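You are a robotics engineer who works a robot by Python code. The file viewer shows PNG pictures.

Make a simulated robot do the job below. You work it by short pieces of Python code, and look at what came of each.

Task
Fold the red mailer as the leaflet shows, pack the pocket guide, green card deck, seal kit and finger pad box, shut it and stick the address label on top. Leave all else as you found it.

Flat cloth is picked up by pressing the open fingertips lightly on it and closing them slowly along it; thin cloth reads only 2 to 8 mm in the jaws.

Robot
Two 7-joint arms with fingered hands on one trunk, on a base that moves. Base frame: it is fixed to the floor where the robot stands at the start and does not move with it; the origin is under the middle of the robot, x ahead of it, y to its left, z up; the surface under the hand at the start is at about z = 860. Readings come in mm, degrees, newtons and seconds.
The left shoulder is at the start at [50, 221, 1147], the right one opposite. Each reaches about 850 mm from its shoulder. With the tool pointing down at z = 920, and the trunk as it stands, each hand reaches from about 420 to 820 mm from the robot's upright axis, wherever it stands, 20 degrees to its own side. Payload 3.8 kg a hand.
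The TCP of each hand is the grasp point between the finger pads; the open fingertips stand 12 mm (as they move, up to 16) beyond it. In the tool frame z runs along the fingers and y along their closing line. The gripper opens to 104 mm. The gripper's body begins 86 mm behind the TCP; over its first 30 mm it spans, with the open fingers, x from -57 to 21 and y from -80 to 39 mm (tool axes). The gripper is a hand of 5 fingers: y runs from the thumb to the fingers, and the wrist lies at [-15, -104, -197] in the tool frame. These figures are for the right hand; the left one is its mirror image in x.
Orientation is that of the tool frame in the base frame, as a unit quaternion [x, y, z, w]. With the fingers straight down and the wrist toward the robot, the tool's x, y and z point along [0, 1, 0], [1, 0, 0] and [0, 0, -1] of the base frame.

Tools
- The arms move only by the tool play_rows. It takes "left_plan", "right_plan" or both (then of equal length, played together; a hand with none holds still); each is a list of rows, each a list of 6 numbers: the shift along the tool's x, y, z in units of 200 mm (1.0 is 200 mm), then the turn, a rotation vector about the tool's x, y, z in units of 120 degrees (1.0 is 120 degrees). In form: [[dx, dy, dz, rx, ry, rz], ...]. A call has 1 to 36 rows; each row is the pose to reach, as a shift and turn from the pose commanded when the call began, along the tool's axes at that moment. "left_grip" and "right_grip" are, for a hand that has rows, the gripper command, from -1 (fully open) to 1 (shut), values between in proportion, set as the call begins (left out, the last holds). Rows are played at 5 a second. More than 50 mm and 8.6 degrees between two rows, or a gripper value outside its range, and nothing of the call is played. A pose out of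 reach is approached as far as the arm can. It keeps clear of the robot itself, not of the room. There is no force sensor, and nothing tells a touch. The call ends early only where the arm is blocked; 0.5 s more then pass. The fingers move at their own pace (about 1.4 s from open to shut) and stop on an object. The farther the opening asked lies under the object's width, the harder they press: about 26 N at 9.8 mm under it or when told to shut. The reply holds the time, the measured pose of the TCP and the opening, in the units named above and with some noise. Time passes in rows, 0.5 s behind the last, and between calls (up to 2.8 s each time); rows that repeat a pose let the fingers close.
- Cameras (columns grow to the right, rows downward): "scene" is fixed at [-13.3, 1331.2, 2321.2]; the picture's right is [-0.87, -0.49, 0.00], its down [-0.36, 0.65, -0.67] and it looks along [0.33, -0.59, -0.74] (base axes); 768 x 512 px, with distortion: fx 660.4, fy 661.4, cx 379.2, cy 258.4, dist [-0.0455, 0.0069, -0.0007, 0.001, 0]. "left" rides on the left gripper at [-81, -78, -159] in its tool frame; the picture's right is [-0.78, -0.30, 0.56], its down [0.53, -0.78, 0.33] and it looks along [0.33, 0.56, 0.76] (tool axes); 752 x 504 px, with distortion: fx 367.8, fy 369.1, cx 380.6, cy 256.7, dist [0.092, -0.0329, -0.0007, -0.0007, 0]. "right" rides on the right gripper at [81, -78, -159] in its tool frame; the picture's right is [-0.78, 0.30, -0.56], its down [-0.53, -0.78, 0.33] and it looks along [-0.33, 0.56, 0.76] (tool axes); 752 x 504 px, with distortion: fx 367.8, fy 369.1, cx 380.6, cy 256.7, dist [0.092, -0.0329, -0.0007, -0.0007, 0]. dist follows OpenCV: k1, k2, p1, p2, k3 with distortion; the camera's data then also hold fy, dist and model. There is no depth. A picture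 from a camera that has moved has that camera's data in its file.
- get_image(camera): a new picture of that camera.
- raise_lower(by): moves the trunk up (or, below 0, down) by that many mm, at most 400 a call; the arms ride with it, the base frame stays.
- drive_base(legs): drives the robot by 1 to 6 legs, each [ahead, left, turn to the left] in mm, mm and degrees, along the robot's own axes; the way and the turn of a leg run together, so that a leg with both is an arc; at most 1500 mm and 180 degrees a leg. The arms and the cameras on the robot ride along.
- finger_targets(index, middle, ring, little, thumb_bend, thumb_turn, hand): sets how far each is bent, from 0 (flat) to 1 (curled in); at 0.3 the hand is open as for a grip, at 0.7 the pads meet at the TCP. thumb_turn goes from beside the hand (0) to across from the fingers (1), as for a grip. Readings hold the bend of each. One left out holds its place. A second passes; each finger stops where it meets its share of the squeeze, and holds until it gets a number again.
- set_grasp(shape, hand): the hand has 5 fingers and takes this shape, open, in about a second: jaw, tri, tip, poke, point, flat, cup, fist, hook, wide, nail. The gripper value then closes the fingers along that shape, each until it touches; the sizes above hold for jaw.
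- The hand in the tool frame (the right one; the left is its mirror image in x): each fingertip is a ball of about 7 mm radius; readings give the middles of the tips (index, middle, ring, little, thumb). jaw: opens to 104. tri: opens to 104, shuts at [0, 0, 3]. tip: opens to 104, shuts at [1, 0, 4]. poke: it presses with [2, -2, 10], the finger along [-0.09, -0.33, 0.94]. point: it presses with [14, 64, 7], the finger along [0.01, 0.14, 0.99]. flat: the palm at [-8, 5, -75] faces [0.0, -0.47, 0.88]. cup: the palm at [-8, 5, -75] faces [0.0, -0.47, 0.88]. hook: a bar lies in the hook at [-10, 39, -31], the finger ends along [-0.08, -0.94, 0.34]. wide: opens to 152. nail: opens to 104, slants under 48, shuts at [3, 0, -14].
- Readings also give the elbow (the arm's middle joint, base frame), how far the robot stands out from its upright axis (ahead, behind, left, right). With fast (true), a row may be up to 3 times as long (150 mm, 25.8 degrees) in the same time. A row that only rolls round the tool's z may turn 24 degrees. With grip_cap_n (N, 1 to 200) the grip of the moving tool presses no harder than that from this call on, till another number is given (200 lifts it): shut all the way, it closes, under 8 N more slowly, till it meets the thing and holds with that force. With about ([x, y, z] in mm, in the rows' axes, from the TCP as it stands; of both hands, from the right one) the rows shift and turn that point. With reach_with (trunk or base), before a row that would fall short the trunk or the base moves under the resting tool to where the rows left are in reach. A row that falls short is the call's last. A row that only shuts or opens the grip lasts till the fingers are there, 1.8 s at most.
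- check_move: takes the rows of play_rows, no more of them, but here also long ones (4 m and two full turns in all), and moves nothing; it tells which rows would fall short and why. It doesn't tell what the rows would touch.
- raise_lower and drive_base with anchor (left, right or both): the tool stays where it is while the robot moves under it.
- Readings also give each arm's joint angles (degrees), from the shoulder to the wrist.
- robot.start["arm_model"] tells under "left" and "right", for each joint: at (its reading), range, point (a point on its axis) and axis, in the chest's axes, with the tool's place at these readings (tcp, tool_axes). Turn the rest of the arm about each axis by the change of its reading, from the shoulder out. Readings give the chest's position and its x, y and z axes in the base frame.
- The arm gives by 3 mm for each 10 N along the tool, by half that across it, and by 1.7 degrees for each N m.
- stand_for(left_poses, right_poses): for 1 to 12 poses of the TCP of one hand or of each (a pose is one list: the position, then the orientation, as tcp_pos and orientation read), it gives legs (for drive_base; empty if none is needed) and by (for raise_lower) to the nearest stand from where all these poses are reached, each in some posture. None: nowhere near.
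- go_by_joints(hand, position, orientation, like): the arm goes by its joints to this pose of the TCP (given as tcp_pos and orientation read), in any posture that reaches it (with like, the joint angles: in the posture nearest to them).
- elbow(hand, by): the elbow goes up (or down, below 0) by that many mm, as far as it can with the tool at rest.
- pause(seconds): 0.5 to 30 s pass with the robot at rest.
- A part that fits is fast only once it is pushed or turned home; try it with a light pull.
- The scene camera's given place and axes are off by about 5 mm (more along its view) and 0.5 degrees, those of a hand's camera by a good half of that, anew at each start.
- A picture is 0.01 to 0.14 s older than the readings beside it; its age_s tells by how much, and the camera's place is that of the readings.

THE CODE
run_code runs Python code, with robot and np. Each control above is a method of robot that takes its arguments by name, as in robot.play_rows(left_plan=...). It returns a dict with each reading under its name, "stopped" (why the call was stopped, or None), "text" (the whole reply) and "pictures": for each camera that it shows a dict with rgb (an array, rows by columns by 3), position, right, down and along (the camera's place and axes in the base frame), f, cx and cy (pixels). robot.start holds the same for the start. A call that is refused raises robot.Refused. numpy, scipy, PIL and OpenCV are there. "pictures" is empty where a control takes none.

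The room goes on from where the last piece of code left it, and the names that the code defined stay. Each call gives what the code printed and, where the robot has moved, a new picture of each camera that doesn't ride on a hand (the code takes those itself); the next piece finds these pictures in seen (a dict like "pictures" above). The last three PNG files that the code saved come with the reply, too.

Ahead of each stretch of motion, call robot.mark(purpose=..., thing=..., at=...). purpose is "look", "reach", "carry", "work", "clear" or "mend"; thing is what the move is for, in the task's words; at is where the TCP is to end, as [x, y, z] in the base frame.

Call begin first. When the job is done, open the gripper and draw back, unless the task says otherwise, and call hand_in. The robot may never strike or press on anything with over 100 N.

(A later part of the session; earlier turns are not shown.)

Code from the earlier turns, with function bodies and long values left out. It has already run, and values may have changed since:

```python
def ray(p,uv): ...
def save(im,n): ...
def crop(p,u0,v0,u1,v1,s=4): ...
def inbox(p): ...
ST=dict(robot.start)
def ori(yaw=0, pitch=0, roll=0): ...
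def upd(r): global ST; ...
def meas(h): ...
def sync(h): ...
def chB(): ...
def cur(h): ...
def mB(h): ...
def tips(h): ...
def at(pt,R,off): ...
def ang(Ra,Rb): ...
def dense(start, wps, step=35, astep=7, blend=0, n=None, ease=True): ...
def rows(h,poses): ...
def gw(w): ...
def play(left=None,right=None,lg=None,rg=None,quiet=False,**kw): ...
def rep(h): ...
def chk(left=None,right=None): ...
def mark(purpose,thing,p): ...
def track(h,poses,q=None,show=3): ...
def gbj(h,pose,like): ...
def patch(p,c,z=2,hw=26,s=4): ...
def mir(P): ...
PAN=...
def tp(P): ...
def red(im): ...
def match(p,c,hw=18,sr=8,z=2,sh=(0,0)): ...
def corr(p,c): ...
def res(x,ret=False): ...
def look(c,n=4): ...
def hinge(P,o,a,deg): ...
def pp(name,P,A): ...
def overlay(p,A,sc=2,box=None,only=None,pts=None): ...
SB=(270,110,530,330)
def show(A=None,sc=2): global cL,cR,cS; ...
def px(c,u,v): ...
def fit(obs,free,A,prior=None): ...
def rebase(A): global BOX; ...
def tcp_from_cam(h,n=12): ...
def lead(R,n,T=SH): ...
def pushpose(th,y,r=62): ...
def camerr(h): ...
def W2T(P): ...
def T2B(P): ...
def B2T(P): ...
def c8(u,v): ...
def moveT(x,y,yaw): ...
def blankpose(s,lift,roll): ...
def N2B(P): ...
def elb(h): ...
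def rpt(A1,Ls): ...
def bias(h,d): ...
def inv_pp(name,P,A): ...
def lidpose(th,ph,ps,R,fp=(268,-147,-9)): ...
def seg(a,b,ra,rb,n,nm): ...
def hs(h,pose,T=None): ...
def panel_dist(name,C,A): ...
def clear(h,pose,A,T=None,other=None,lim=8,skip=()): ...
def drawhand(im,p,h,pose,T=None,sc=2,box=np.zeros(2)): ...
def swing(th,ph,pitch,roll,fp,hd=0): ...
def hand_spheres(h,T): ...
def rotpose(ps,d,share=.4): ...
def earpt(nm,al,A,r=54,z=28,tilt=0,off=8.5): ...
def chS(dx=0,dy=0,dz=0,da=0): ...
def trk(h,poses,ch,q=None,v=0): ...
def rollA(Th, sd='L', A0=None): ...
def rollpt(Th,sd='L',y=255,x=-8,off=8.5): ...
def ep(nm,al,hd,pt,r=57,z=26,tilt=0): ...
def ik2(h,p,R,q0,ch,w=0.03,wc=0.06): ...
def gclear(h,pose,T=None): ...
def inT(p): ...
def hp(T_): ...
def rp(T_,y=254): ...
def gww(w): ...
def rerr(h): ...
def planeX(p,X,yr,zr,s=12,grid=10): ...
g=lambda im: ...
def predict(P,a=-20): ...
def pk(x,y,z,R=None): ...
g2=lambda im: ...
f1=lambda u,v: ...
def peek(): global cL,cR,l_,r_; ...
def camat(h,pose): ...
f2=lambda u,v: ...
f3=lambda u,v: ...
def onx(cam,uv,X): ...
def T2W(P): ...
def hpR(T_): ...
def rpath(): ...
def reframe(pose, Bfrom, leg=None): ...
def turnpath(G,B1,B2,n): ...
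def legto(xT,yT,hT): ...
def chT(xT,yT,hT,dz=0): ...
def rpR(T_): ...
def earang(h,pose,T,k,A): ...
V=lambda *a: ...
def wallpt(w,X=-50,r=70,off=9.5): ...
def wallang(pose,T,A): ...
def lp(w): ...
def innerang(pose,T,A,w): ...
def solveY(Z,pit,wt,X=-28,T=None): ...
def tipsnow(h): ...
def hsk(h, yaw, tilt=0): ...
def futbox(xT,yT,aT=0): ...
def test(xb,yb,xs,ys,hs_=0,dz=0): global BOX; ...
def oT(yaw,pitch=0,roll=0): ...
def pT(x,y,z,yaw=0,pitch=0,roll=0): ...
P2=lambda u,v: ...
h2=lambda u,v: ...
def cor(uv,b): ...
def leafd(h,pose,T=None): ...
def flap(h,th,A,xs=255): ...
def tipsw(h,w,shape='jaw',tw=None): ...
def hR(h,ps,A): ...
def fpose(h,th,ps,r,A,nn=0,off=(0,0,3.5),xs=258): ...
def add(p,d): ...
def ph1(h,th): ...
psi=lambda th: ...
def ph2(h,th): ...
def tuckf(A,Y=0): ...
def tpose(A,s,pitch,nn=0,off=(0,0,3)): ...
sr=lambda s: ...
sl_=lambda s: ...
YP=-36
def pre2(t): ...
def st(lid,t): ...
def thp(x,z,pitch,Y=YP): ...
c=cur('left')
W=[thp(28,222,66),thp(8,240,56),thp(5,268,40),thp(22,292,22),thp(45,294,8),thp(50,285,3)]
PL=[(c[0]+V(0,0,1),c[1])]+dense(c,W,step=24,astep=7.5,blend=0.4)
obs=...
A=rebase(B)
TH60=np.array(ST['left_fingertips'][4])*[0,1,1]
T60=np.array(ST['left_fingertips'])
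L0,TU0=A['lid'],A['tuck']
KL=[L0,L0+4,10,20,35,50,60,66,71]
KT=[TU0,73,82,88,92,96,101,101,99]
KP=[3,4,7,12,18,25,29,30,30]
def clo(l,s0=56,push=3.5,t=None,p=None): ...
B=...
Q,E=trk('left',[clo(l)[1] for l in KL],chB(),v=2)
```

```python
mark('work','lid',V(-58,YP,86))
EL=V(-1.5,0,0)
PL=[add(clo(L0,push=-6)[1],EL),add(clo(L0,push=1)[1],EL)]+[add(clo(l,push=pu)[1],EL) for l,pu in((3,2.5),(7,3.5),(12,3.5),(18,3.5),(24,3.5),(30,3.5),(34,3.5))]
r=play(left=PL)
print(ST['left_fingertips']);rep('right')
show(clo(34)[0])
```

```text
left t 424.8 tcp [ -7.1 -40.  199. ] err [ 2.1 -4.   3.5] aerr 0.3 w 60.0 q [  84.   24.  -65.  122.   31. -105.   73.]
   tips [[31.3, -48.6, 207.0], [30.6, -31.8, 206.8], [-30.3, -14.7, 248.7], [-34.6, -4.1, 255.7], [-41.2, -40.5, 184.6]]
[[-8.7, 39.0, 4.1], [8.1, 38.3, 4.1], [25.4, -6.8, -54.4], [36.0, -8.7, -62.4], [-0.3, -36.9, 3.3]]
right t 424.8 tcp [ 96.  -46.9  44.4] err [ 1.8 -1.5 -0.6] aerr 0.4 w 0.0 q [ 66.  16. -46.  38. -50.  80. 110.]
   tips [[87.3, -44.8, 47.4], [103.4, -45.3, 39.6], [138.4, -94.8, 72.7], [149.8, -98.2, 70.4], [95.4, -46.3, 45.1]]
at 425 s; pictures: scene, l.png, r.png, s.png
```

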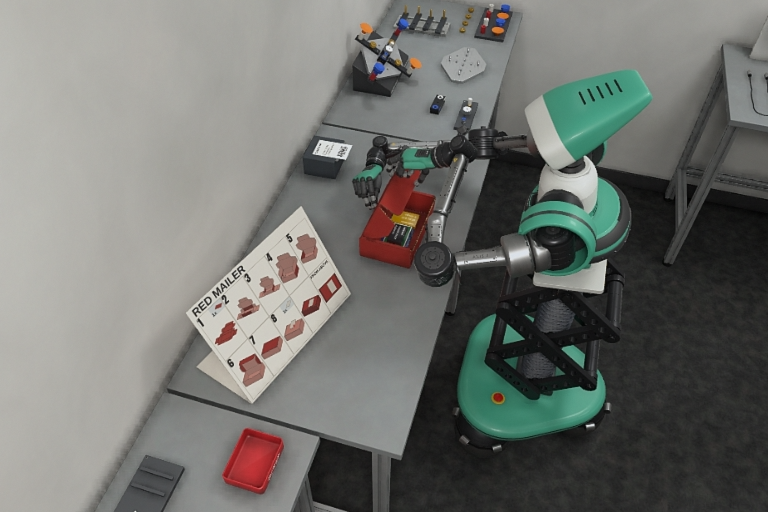

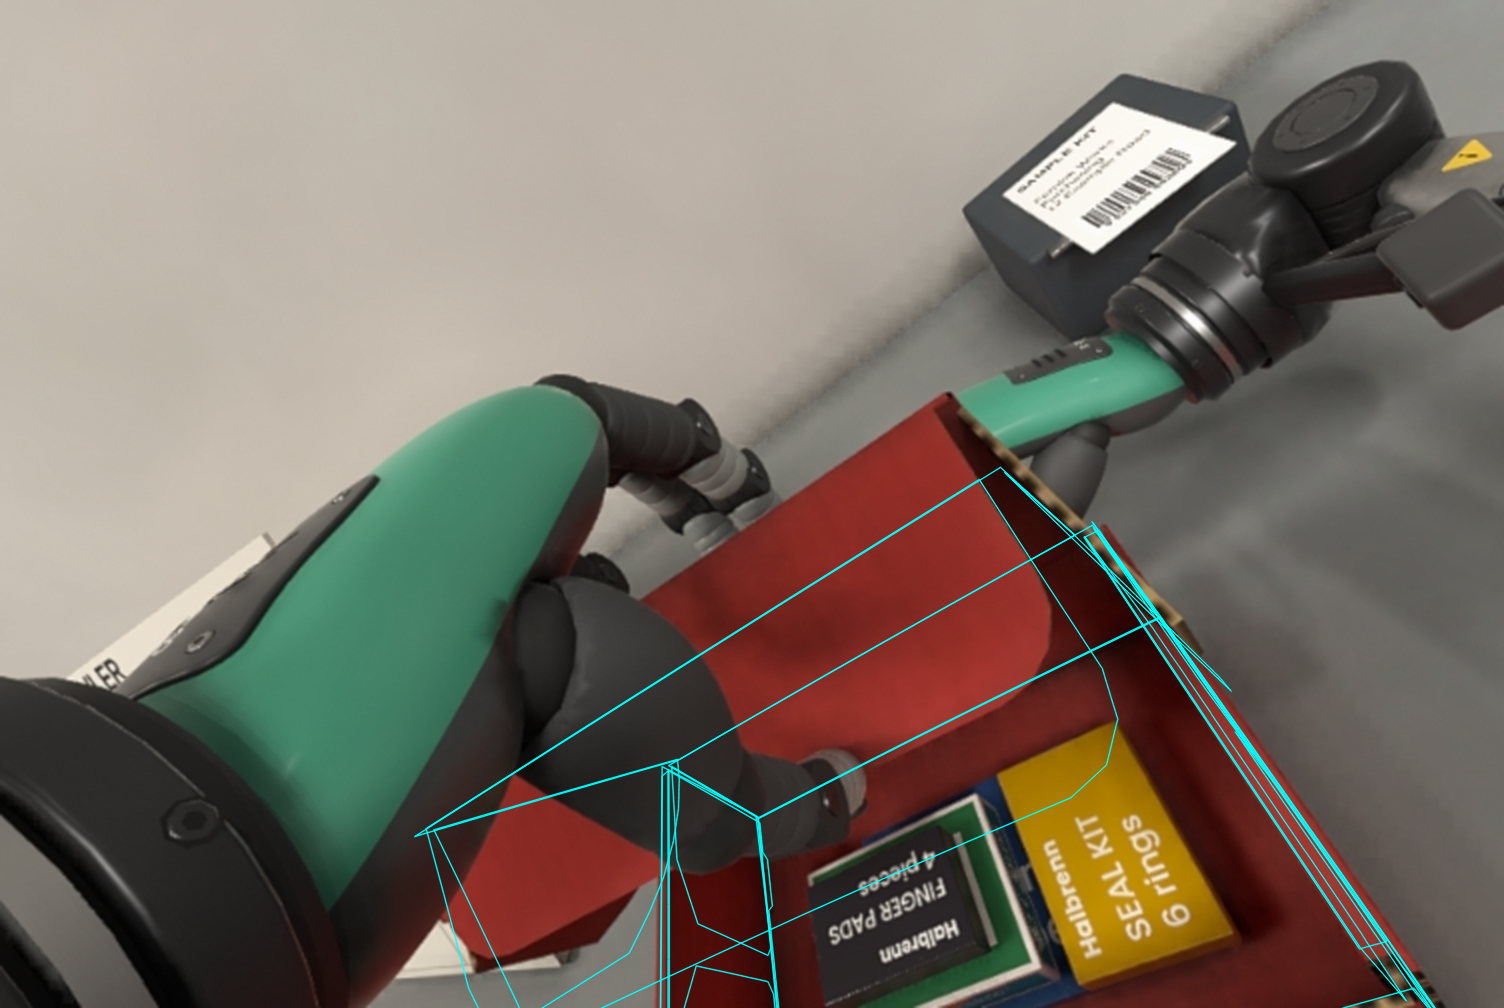

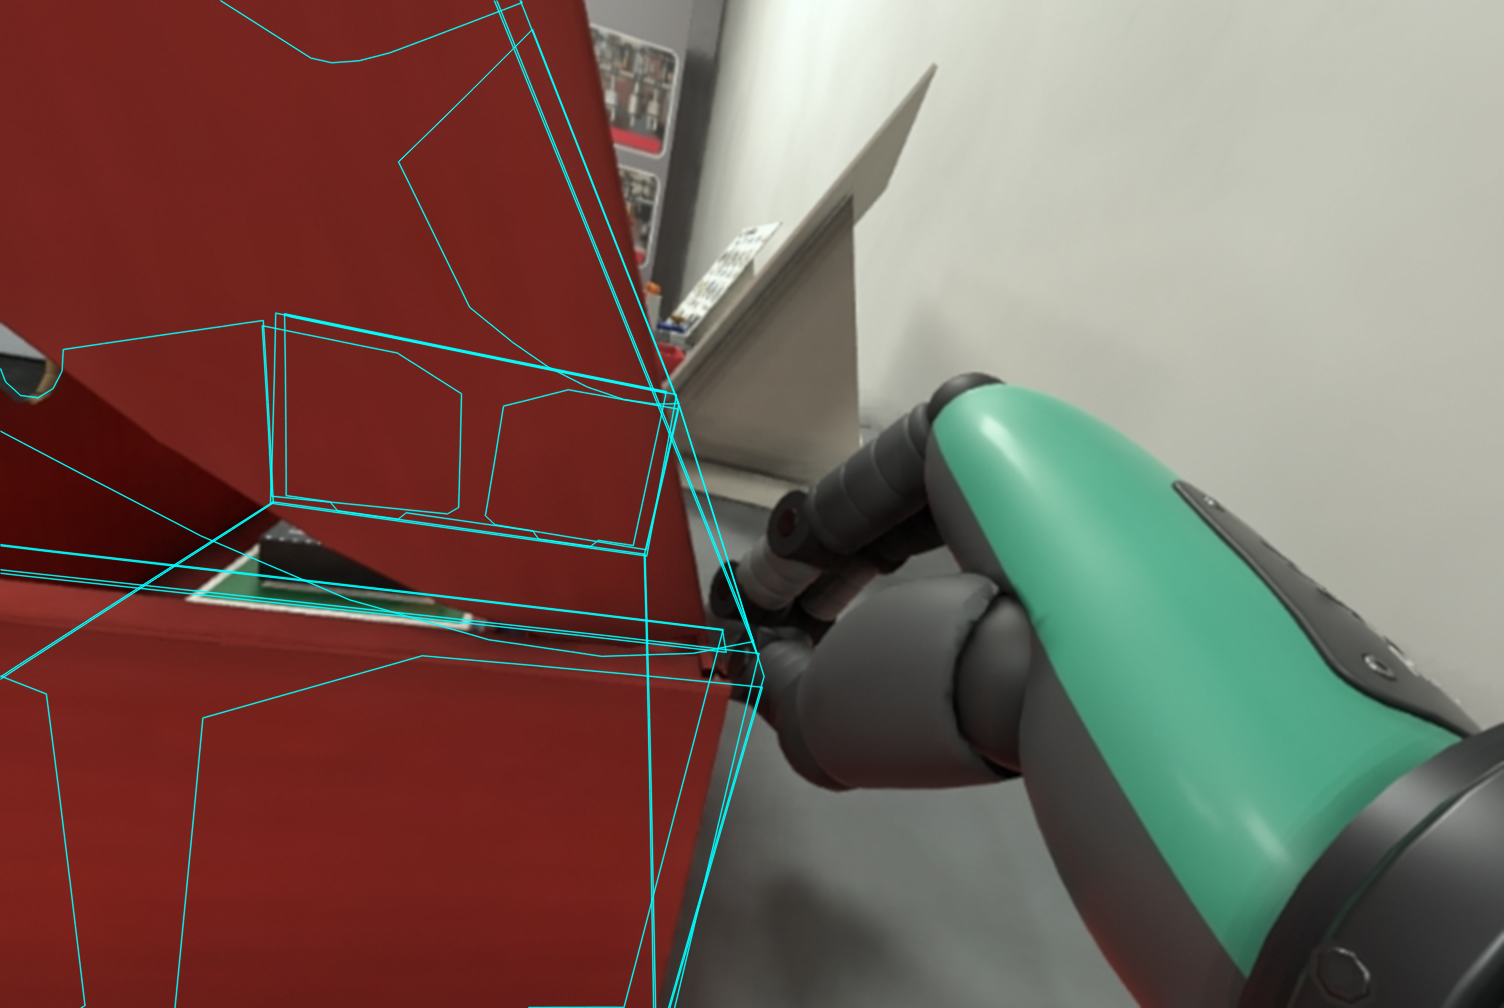

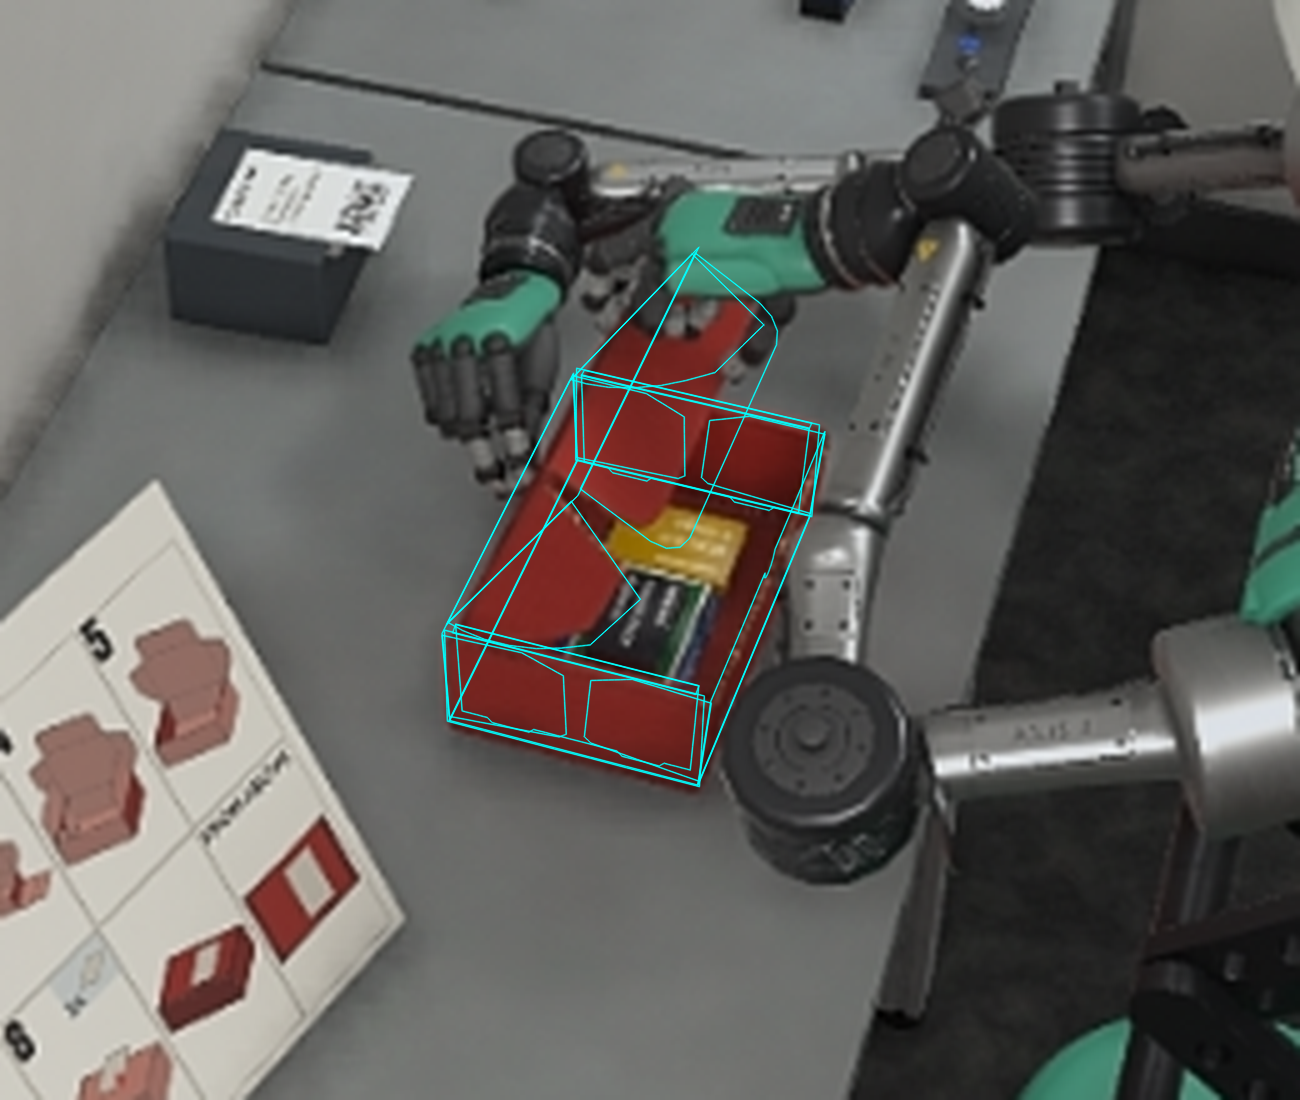

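```python
cL,cR,cS=look('left',6),look('right',8),look('scene',8)
def gam(im,g=0.6): return (255*(im/255.)**g).astype(np.uint8)
save(gam(crop(cR,120,230,400,370,5.5)),'r')
save(gam(crop(cL,300,180,720,504,3.6)),'l')
save(gam(crop(cS,345,165,445,275,11)),'s')
print(tipsnow('left'))
```

```text
(array([[-10.41,  40.07,   4.89],
       [  7.84,  40.43,   5.01],
       [ 23.6 ,  -6.11, -53.82],
       [ 34.54,  -7.85, -61.72],
       [ -1.82, -35.85,   3.89]]), array([[ 30.45, -46.41, 203.  ],
       [ 30.83, -28.16, 203.  ],
       [-31.32, -12.4 , 245.  ],
       [-35.37,  -1.46, 252.  ],
       [-42.21, -37.82, 181.  ]]))
at 425 s; pictures: scene, r.png, l.png, s.png
```

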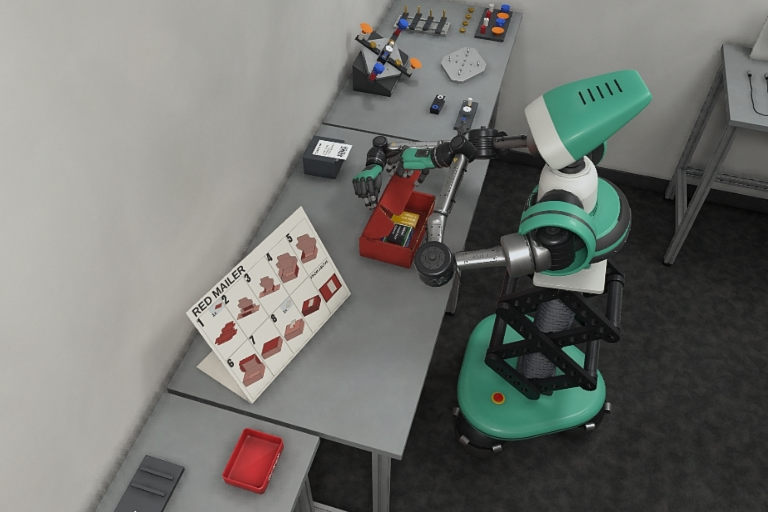

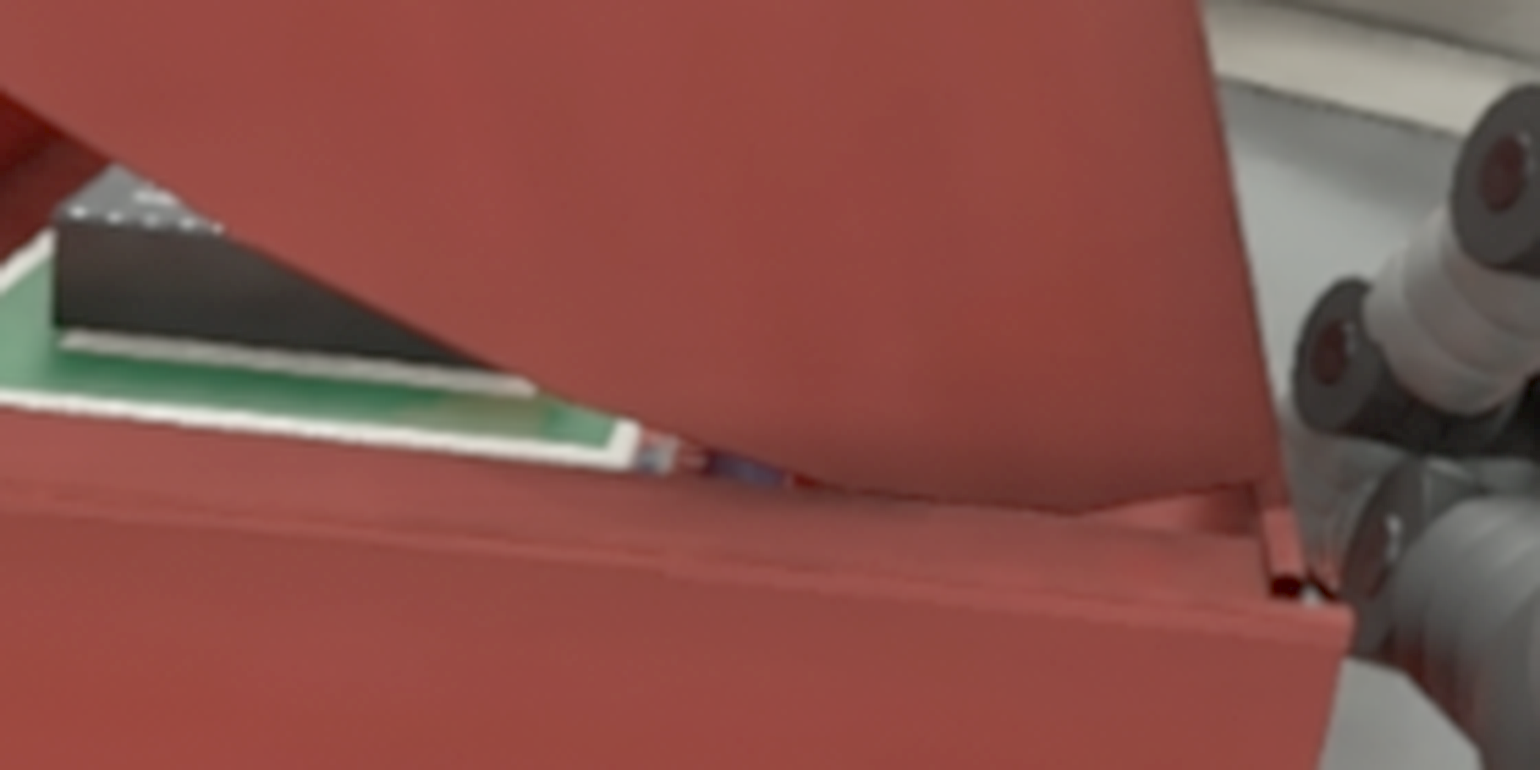

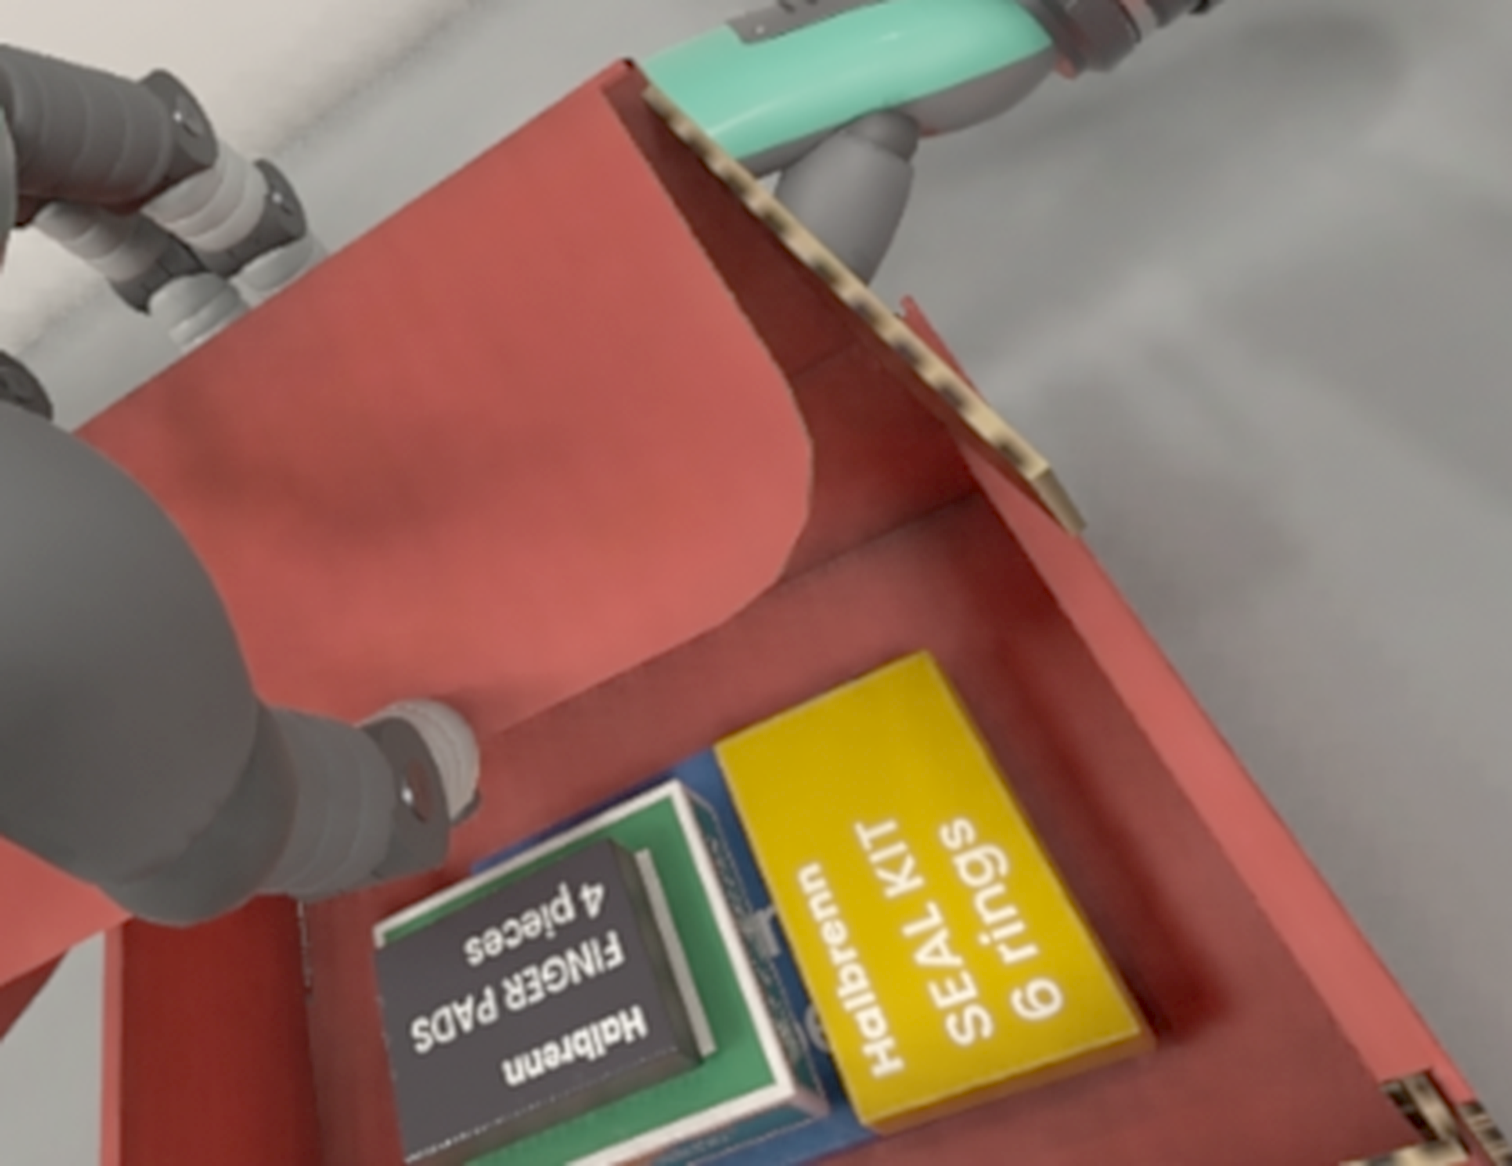

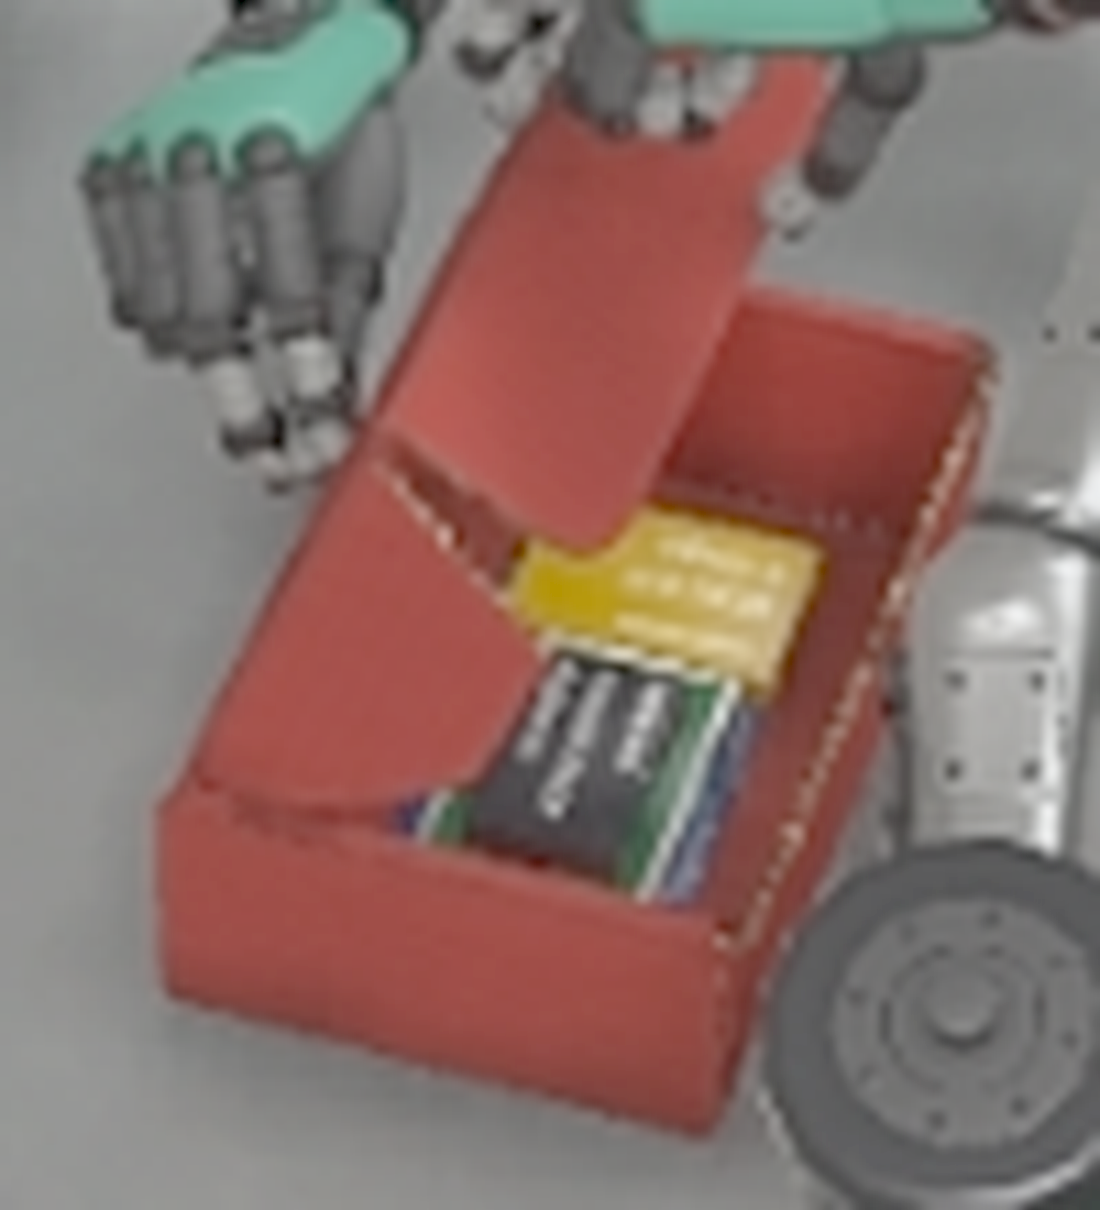

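```python
lz=lambda u,v:((300+(u+.5)/3.6-.5+.5)*2-.5,(180+(v+.5)/3.6-.5+.5)*2-.5)
rz=lambda u,v:((120+(u+.5)/5.5)*2-.5,(230+(v+.5)/5.5)*2-.5)
sz=lambda u,v:((345+(u+.5)/11-SB[0])*5-.5,(165+(v+.5)/11-SB[1])*5-.5)
obs=[('l','lid',(303,-110.5),lz(630,62)),('l','lid',[(303,-80),(303,80)],lz(200,345)),('l','tuck',[(372,-80),(372,80)],lz(520,718)),('l','tuck',[(372,-80),(372,80)],lz(700,634)),('l','tuck',[(372,-80),(372,80)],lz(40,965)),
('l','tuck',[(310,-105),(345,-105)],lz(735,295)),('l','dustR',(273,-176.5),lz(1042,468)),('l','dustR',(218,-176.5),lz(1080,528)),
('r','lid',[(160,-110.5),(290,-110.5)],(588,5)),('r','lid',[(160,-110.5),(290,-110.5)],rz(1280,440)),('r','front',(-141.5,0),(28,402)),
('l','sideR',(77.5,-192.5),lz(908,297)),
('s','base',(-77.5,123),sz(712,1138)),('s','base',(77.5,123),sz(166,997)),('s','lid',(303,110.5),sz(380,432)),('s','tuck',[(372,-80),(372,80)],sz(690,390)),('s','dustL',(273,176.5),sz(548,650))]
print(PAN['sideR'])
B=fit(obs,['dx','dy','yaw','back','lid','tuck','dustR','dustL'],clo(26)[0])
o,u,n=tuckf(B,YP);t=tips('left')[[0,1,4]]-o;print(o,(t@u).round(1),(t@n).round(1))
print(clear('left',mB('left'),B,lim=8))
save(overlay(cL,B,2),'l');save(overlay(cR,B,2),'r');save(overlay(cS,B,5,SB),'s')
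```

```text
[(-78.5, -118.5), (-78.5, -197), (78.5, -197), (78.5, -118.5)]
{'dx': -1.5, 'dy': -0.3, 'yaw': -0.0, 'back': 92.2, 'lid': 18.4, 'tuck': 100.4, 'dustR': 79.3, 'dustL': 80.1} res [ 0.7 -2.1  1.3  0.1 -1.   0.2  0.1 -0.1  0.3  1.3  1.2 -0.3 -0.3  0.4 -2.9 -2.2  3.2 -0.1 -0.3 -0.3 -0.5 -0.4 -0.2 -0.1  0.2  0.2]
[ 19.75 -36.34 216.93] [-4.8 -4.1 68.9] [14.4 14.2 -3.7]
{'indexT>lid-': -2, 'middleT>lid-': -3, 'indexT>tuck+': 4, 'middleT>tuck+': 5, 'thumbM>tuck-': 8, 'thumbT>tuck-': -6}
at 425 s; pictures: l.png, r.png, s.png
```

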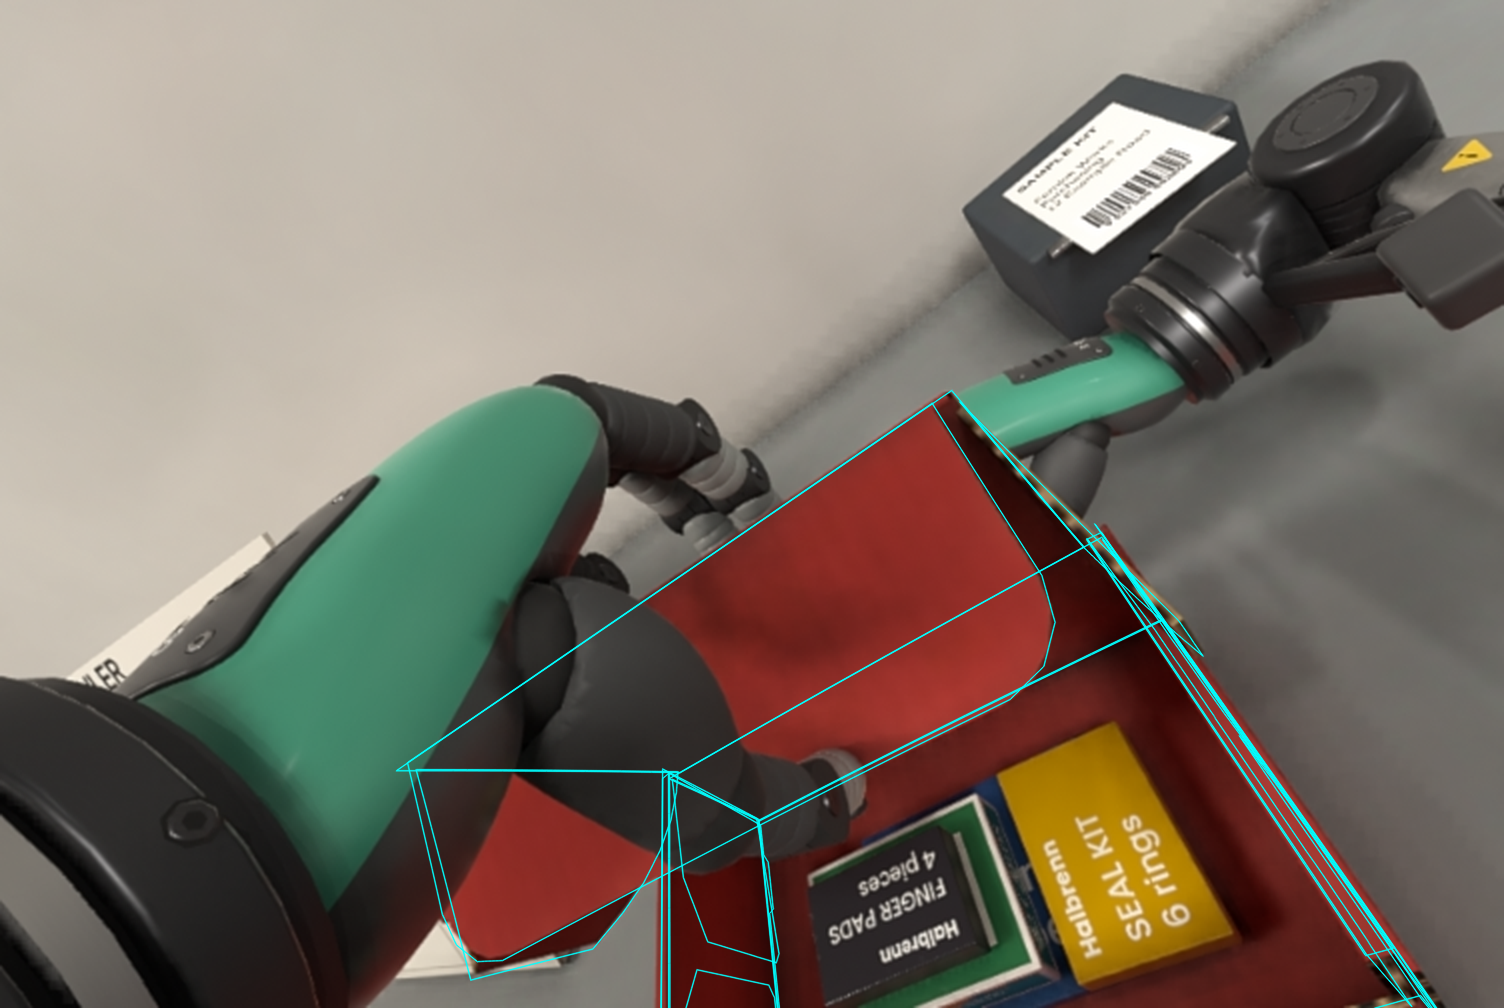

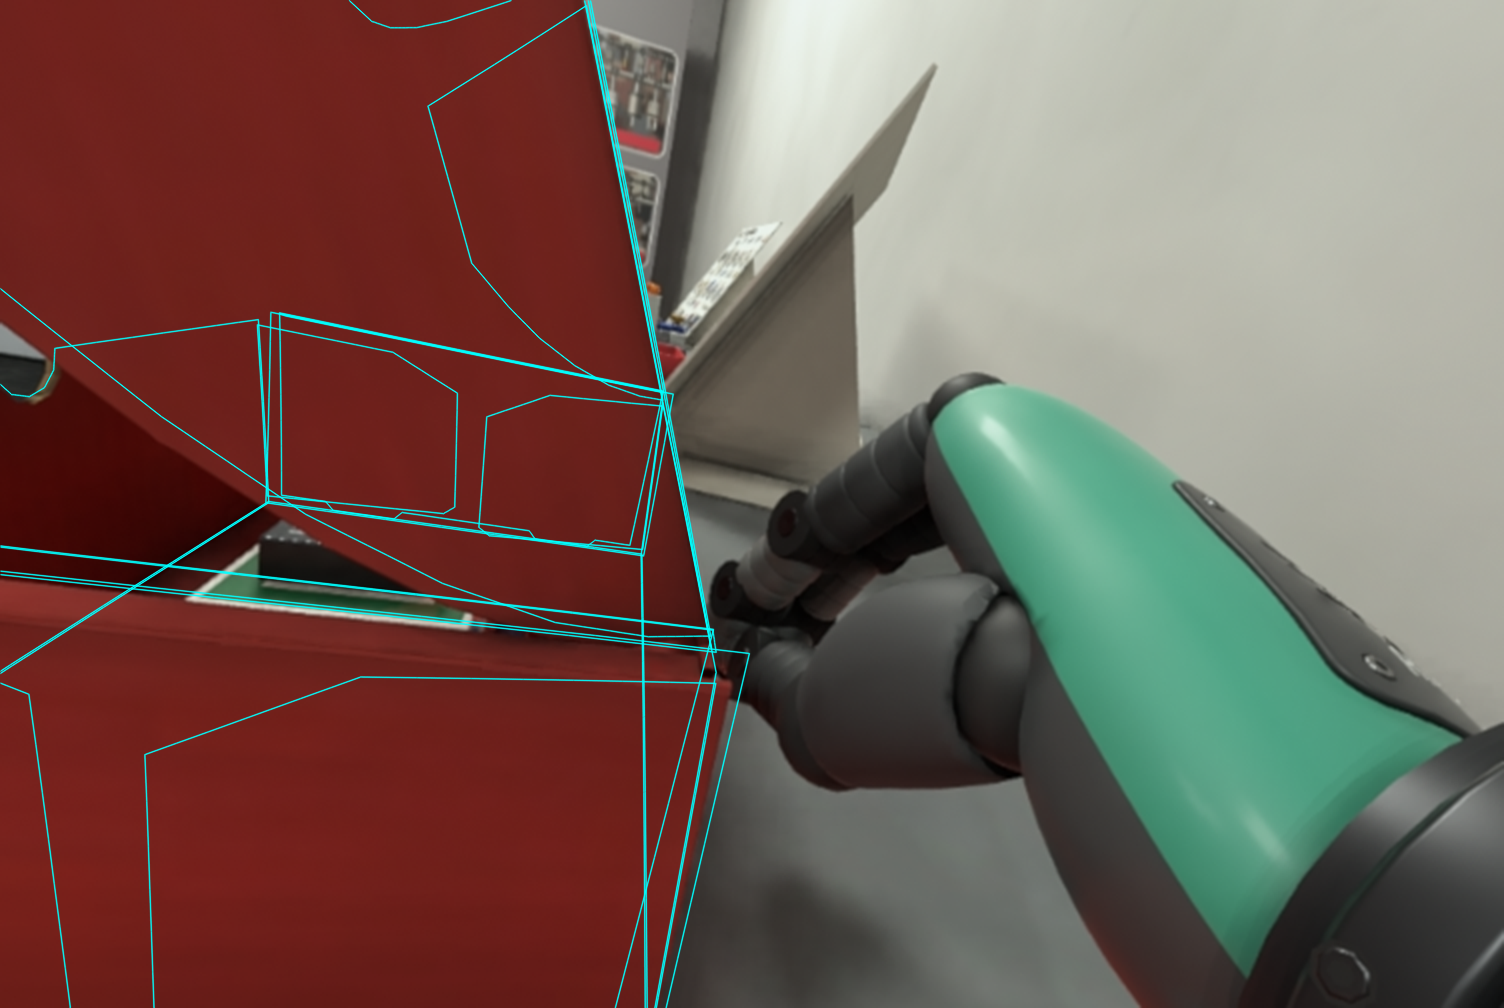

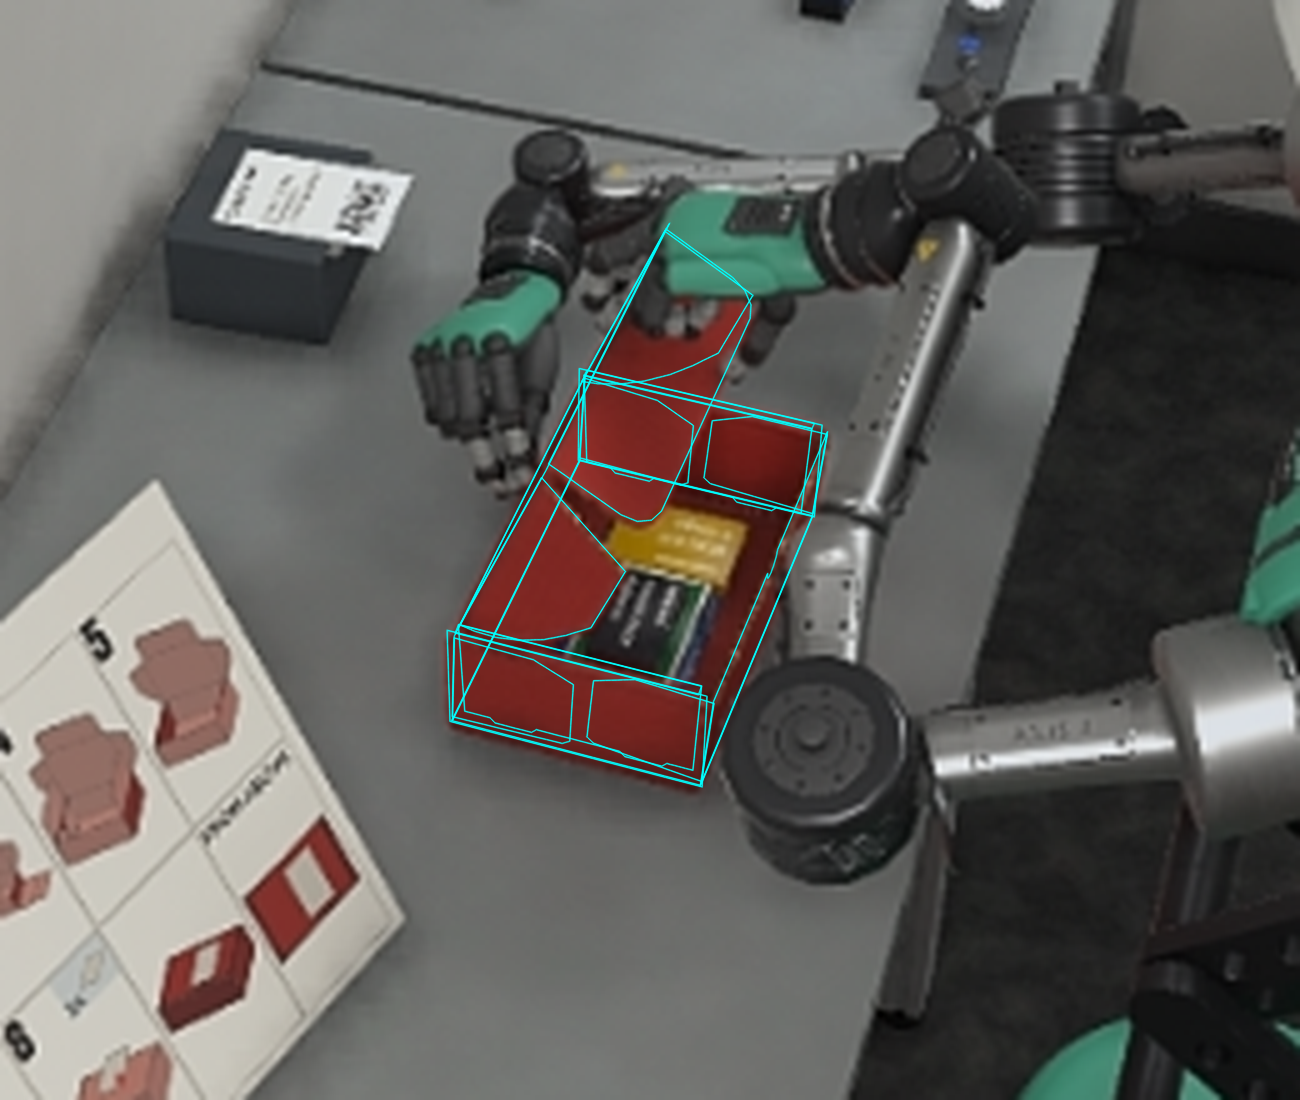

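```python
bL,bR=inbox(cL),inbox(cR)
def plane_of(c,uvs):
    d=ray(c,np.array(uvs));n=np.cross(d[0],d[1]);n/=np.linalg.norm(n);return n,n@c['position']
Lz=lambda u,v:px('l',*lz(u,v));Rz_=lambda u,v:px('r',*rz(u,v))
def line(p1,p2):
    out=[]
    for X in(70,30):
        M=np.array([p1[0][1:],p2[0][1:]]);out.append(np.r_[X,np.linalg.solve(M,[p1[1]-p1[0][0]*X,p2[1]-p2[0][0]*X])].round(1))
    return out
print('inner',line(plane_of(bR,[Rz_(0,405),Rz_(1260,535)]),plane_of(bL,[Lz(1000,515),Lz(1380,1083)])))
print('outer',line(plane_of(bR,[Rz_(0,490),Rz_(1350,622)]),plane_of(bL,[Lz(908,297),Lz(1490,1085)])))
o,u,n,v=flap('right',B['dustR'],B,151.5)
for uv in [Rz_(1250,483),Rz_(1075,515),Rz_(800,483),Rz_(640,425),Rz_(530,390),Rz_(220,235),Rz_(0,90),px('r',160,443),px('r',0,325)]:
    d=ray(bR,uv)[0];t=((o-n*1.0-bR['position'])@n)/(d@n);X=bR['position']+d*t;print(X.round(1),'a,r',round((X-o)@v,1),round((X-o)@u,1))
print(bR['position'],o)
save(gam(crop(cL,180,380,420,504,6)),'l')
rep('left')
```

```text
inner [array([  70. , -112.7,   74.6]), array([  30. , -112.6,   74.5])]
outer [array([  70. , -121.8,   75.1]), array([  30. , -122.3,   75.4])]
[  69.6 -112.3   77.6] a,r 3.6 2.7
[  60.2 -114.2   75.4] a,r 4.8 12.5
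[  45.9 -116.6   76.8] a,r 11.1 25.5
[  38.1 -117.8   79.6] a,r 16.5 31.9
[  33.2 -118.5   81.2] a,r 19.8 36.1
[  20.3 -120.4   88. ] a,r 30.6 45.9
[  12.2 -121.4   93.7] a,r 38.8 51.5
[   5.1 -122.4   98.5] a,r 45.8 56.6
[  -7.5 -123.9  108.7] a,r 59.8 64.9
[  51.87 -215.07  128.96] [  73.13 -110.85   75.15]
left t 424.8 tcp [ -7.1 -40.  199. ] err [ 2.1 -4.   3.5] aerr 0.3 w 60.0 q [  84.   24.  -65.  122.   31. -105.   73.]
   tips [[31.3, -48.6, 207.0], [30.6, -31.8, 206.8], [-30.3, -14.7, 248.7], [-34.6, -4.1, 255.7], [-41.2, -40.5, 184.6]]
at 425 s; pictures: l.png
```

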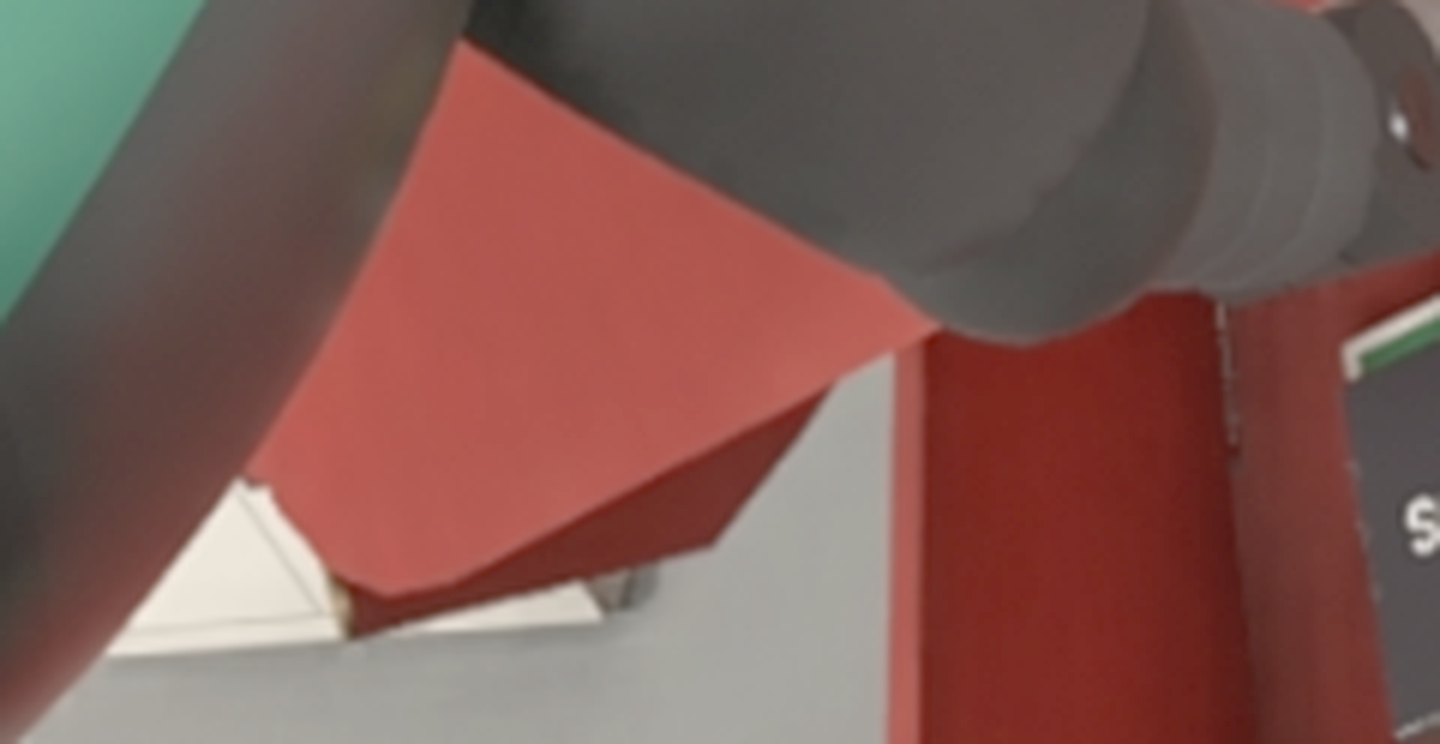

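```python
c=cur('left');print((c[0]+c[1]@TH60).round(1))
PL=[thp(x,z,p) for x,z,p in((-36,189,16.5),(-22,204,14),(-2,223,11),(20,244,8),(38,264,6),(44,282,5),(44,292,5))]
mark('mend','dust flaps',PL[-1][0])
r=play(left=PL)
print(ST['left_fingertips'])
show(dict(B,back=88,lid=0,tuck=58))
```

```text
[-44.4 -36.  181.1]
left t 426.7 tcp [ 80.7 -38.6 298.6] err [-0.8 -2.6  0.2] aerr 0.3 w 61.2 q [  99.   12.  -58.   85.   48. -102.   54.]
   tips [[118.0, -47.5, 297.7], [117.2, -29.8, 297.7], [68.9, -13.4, 352.3], [66.4, -3.0, 359.9], [42.0, -38.2, 292.0]]
[[-9.0, 37.1, 4.2], [8.7, 36.3, 4.2], [25.4, -6.8, -54.4], [35.9, -8.6, -62.2], [0.4, -39.1, 3.1]]
at 427 s; pictures: scene, l.png, r.png, s.png
```

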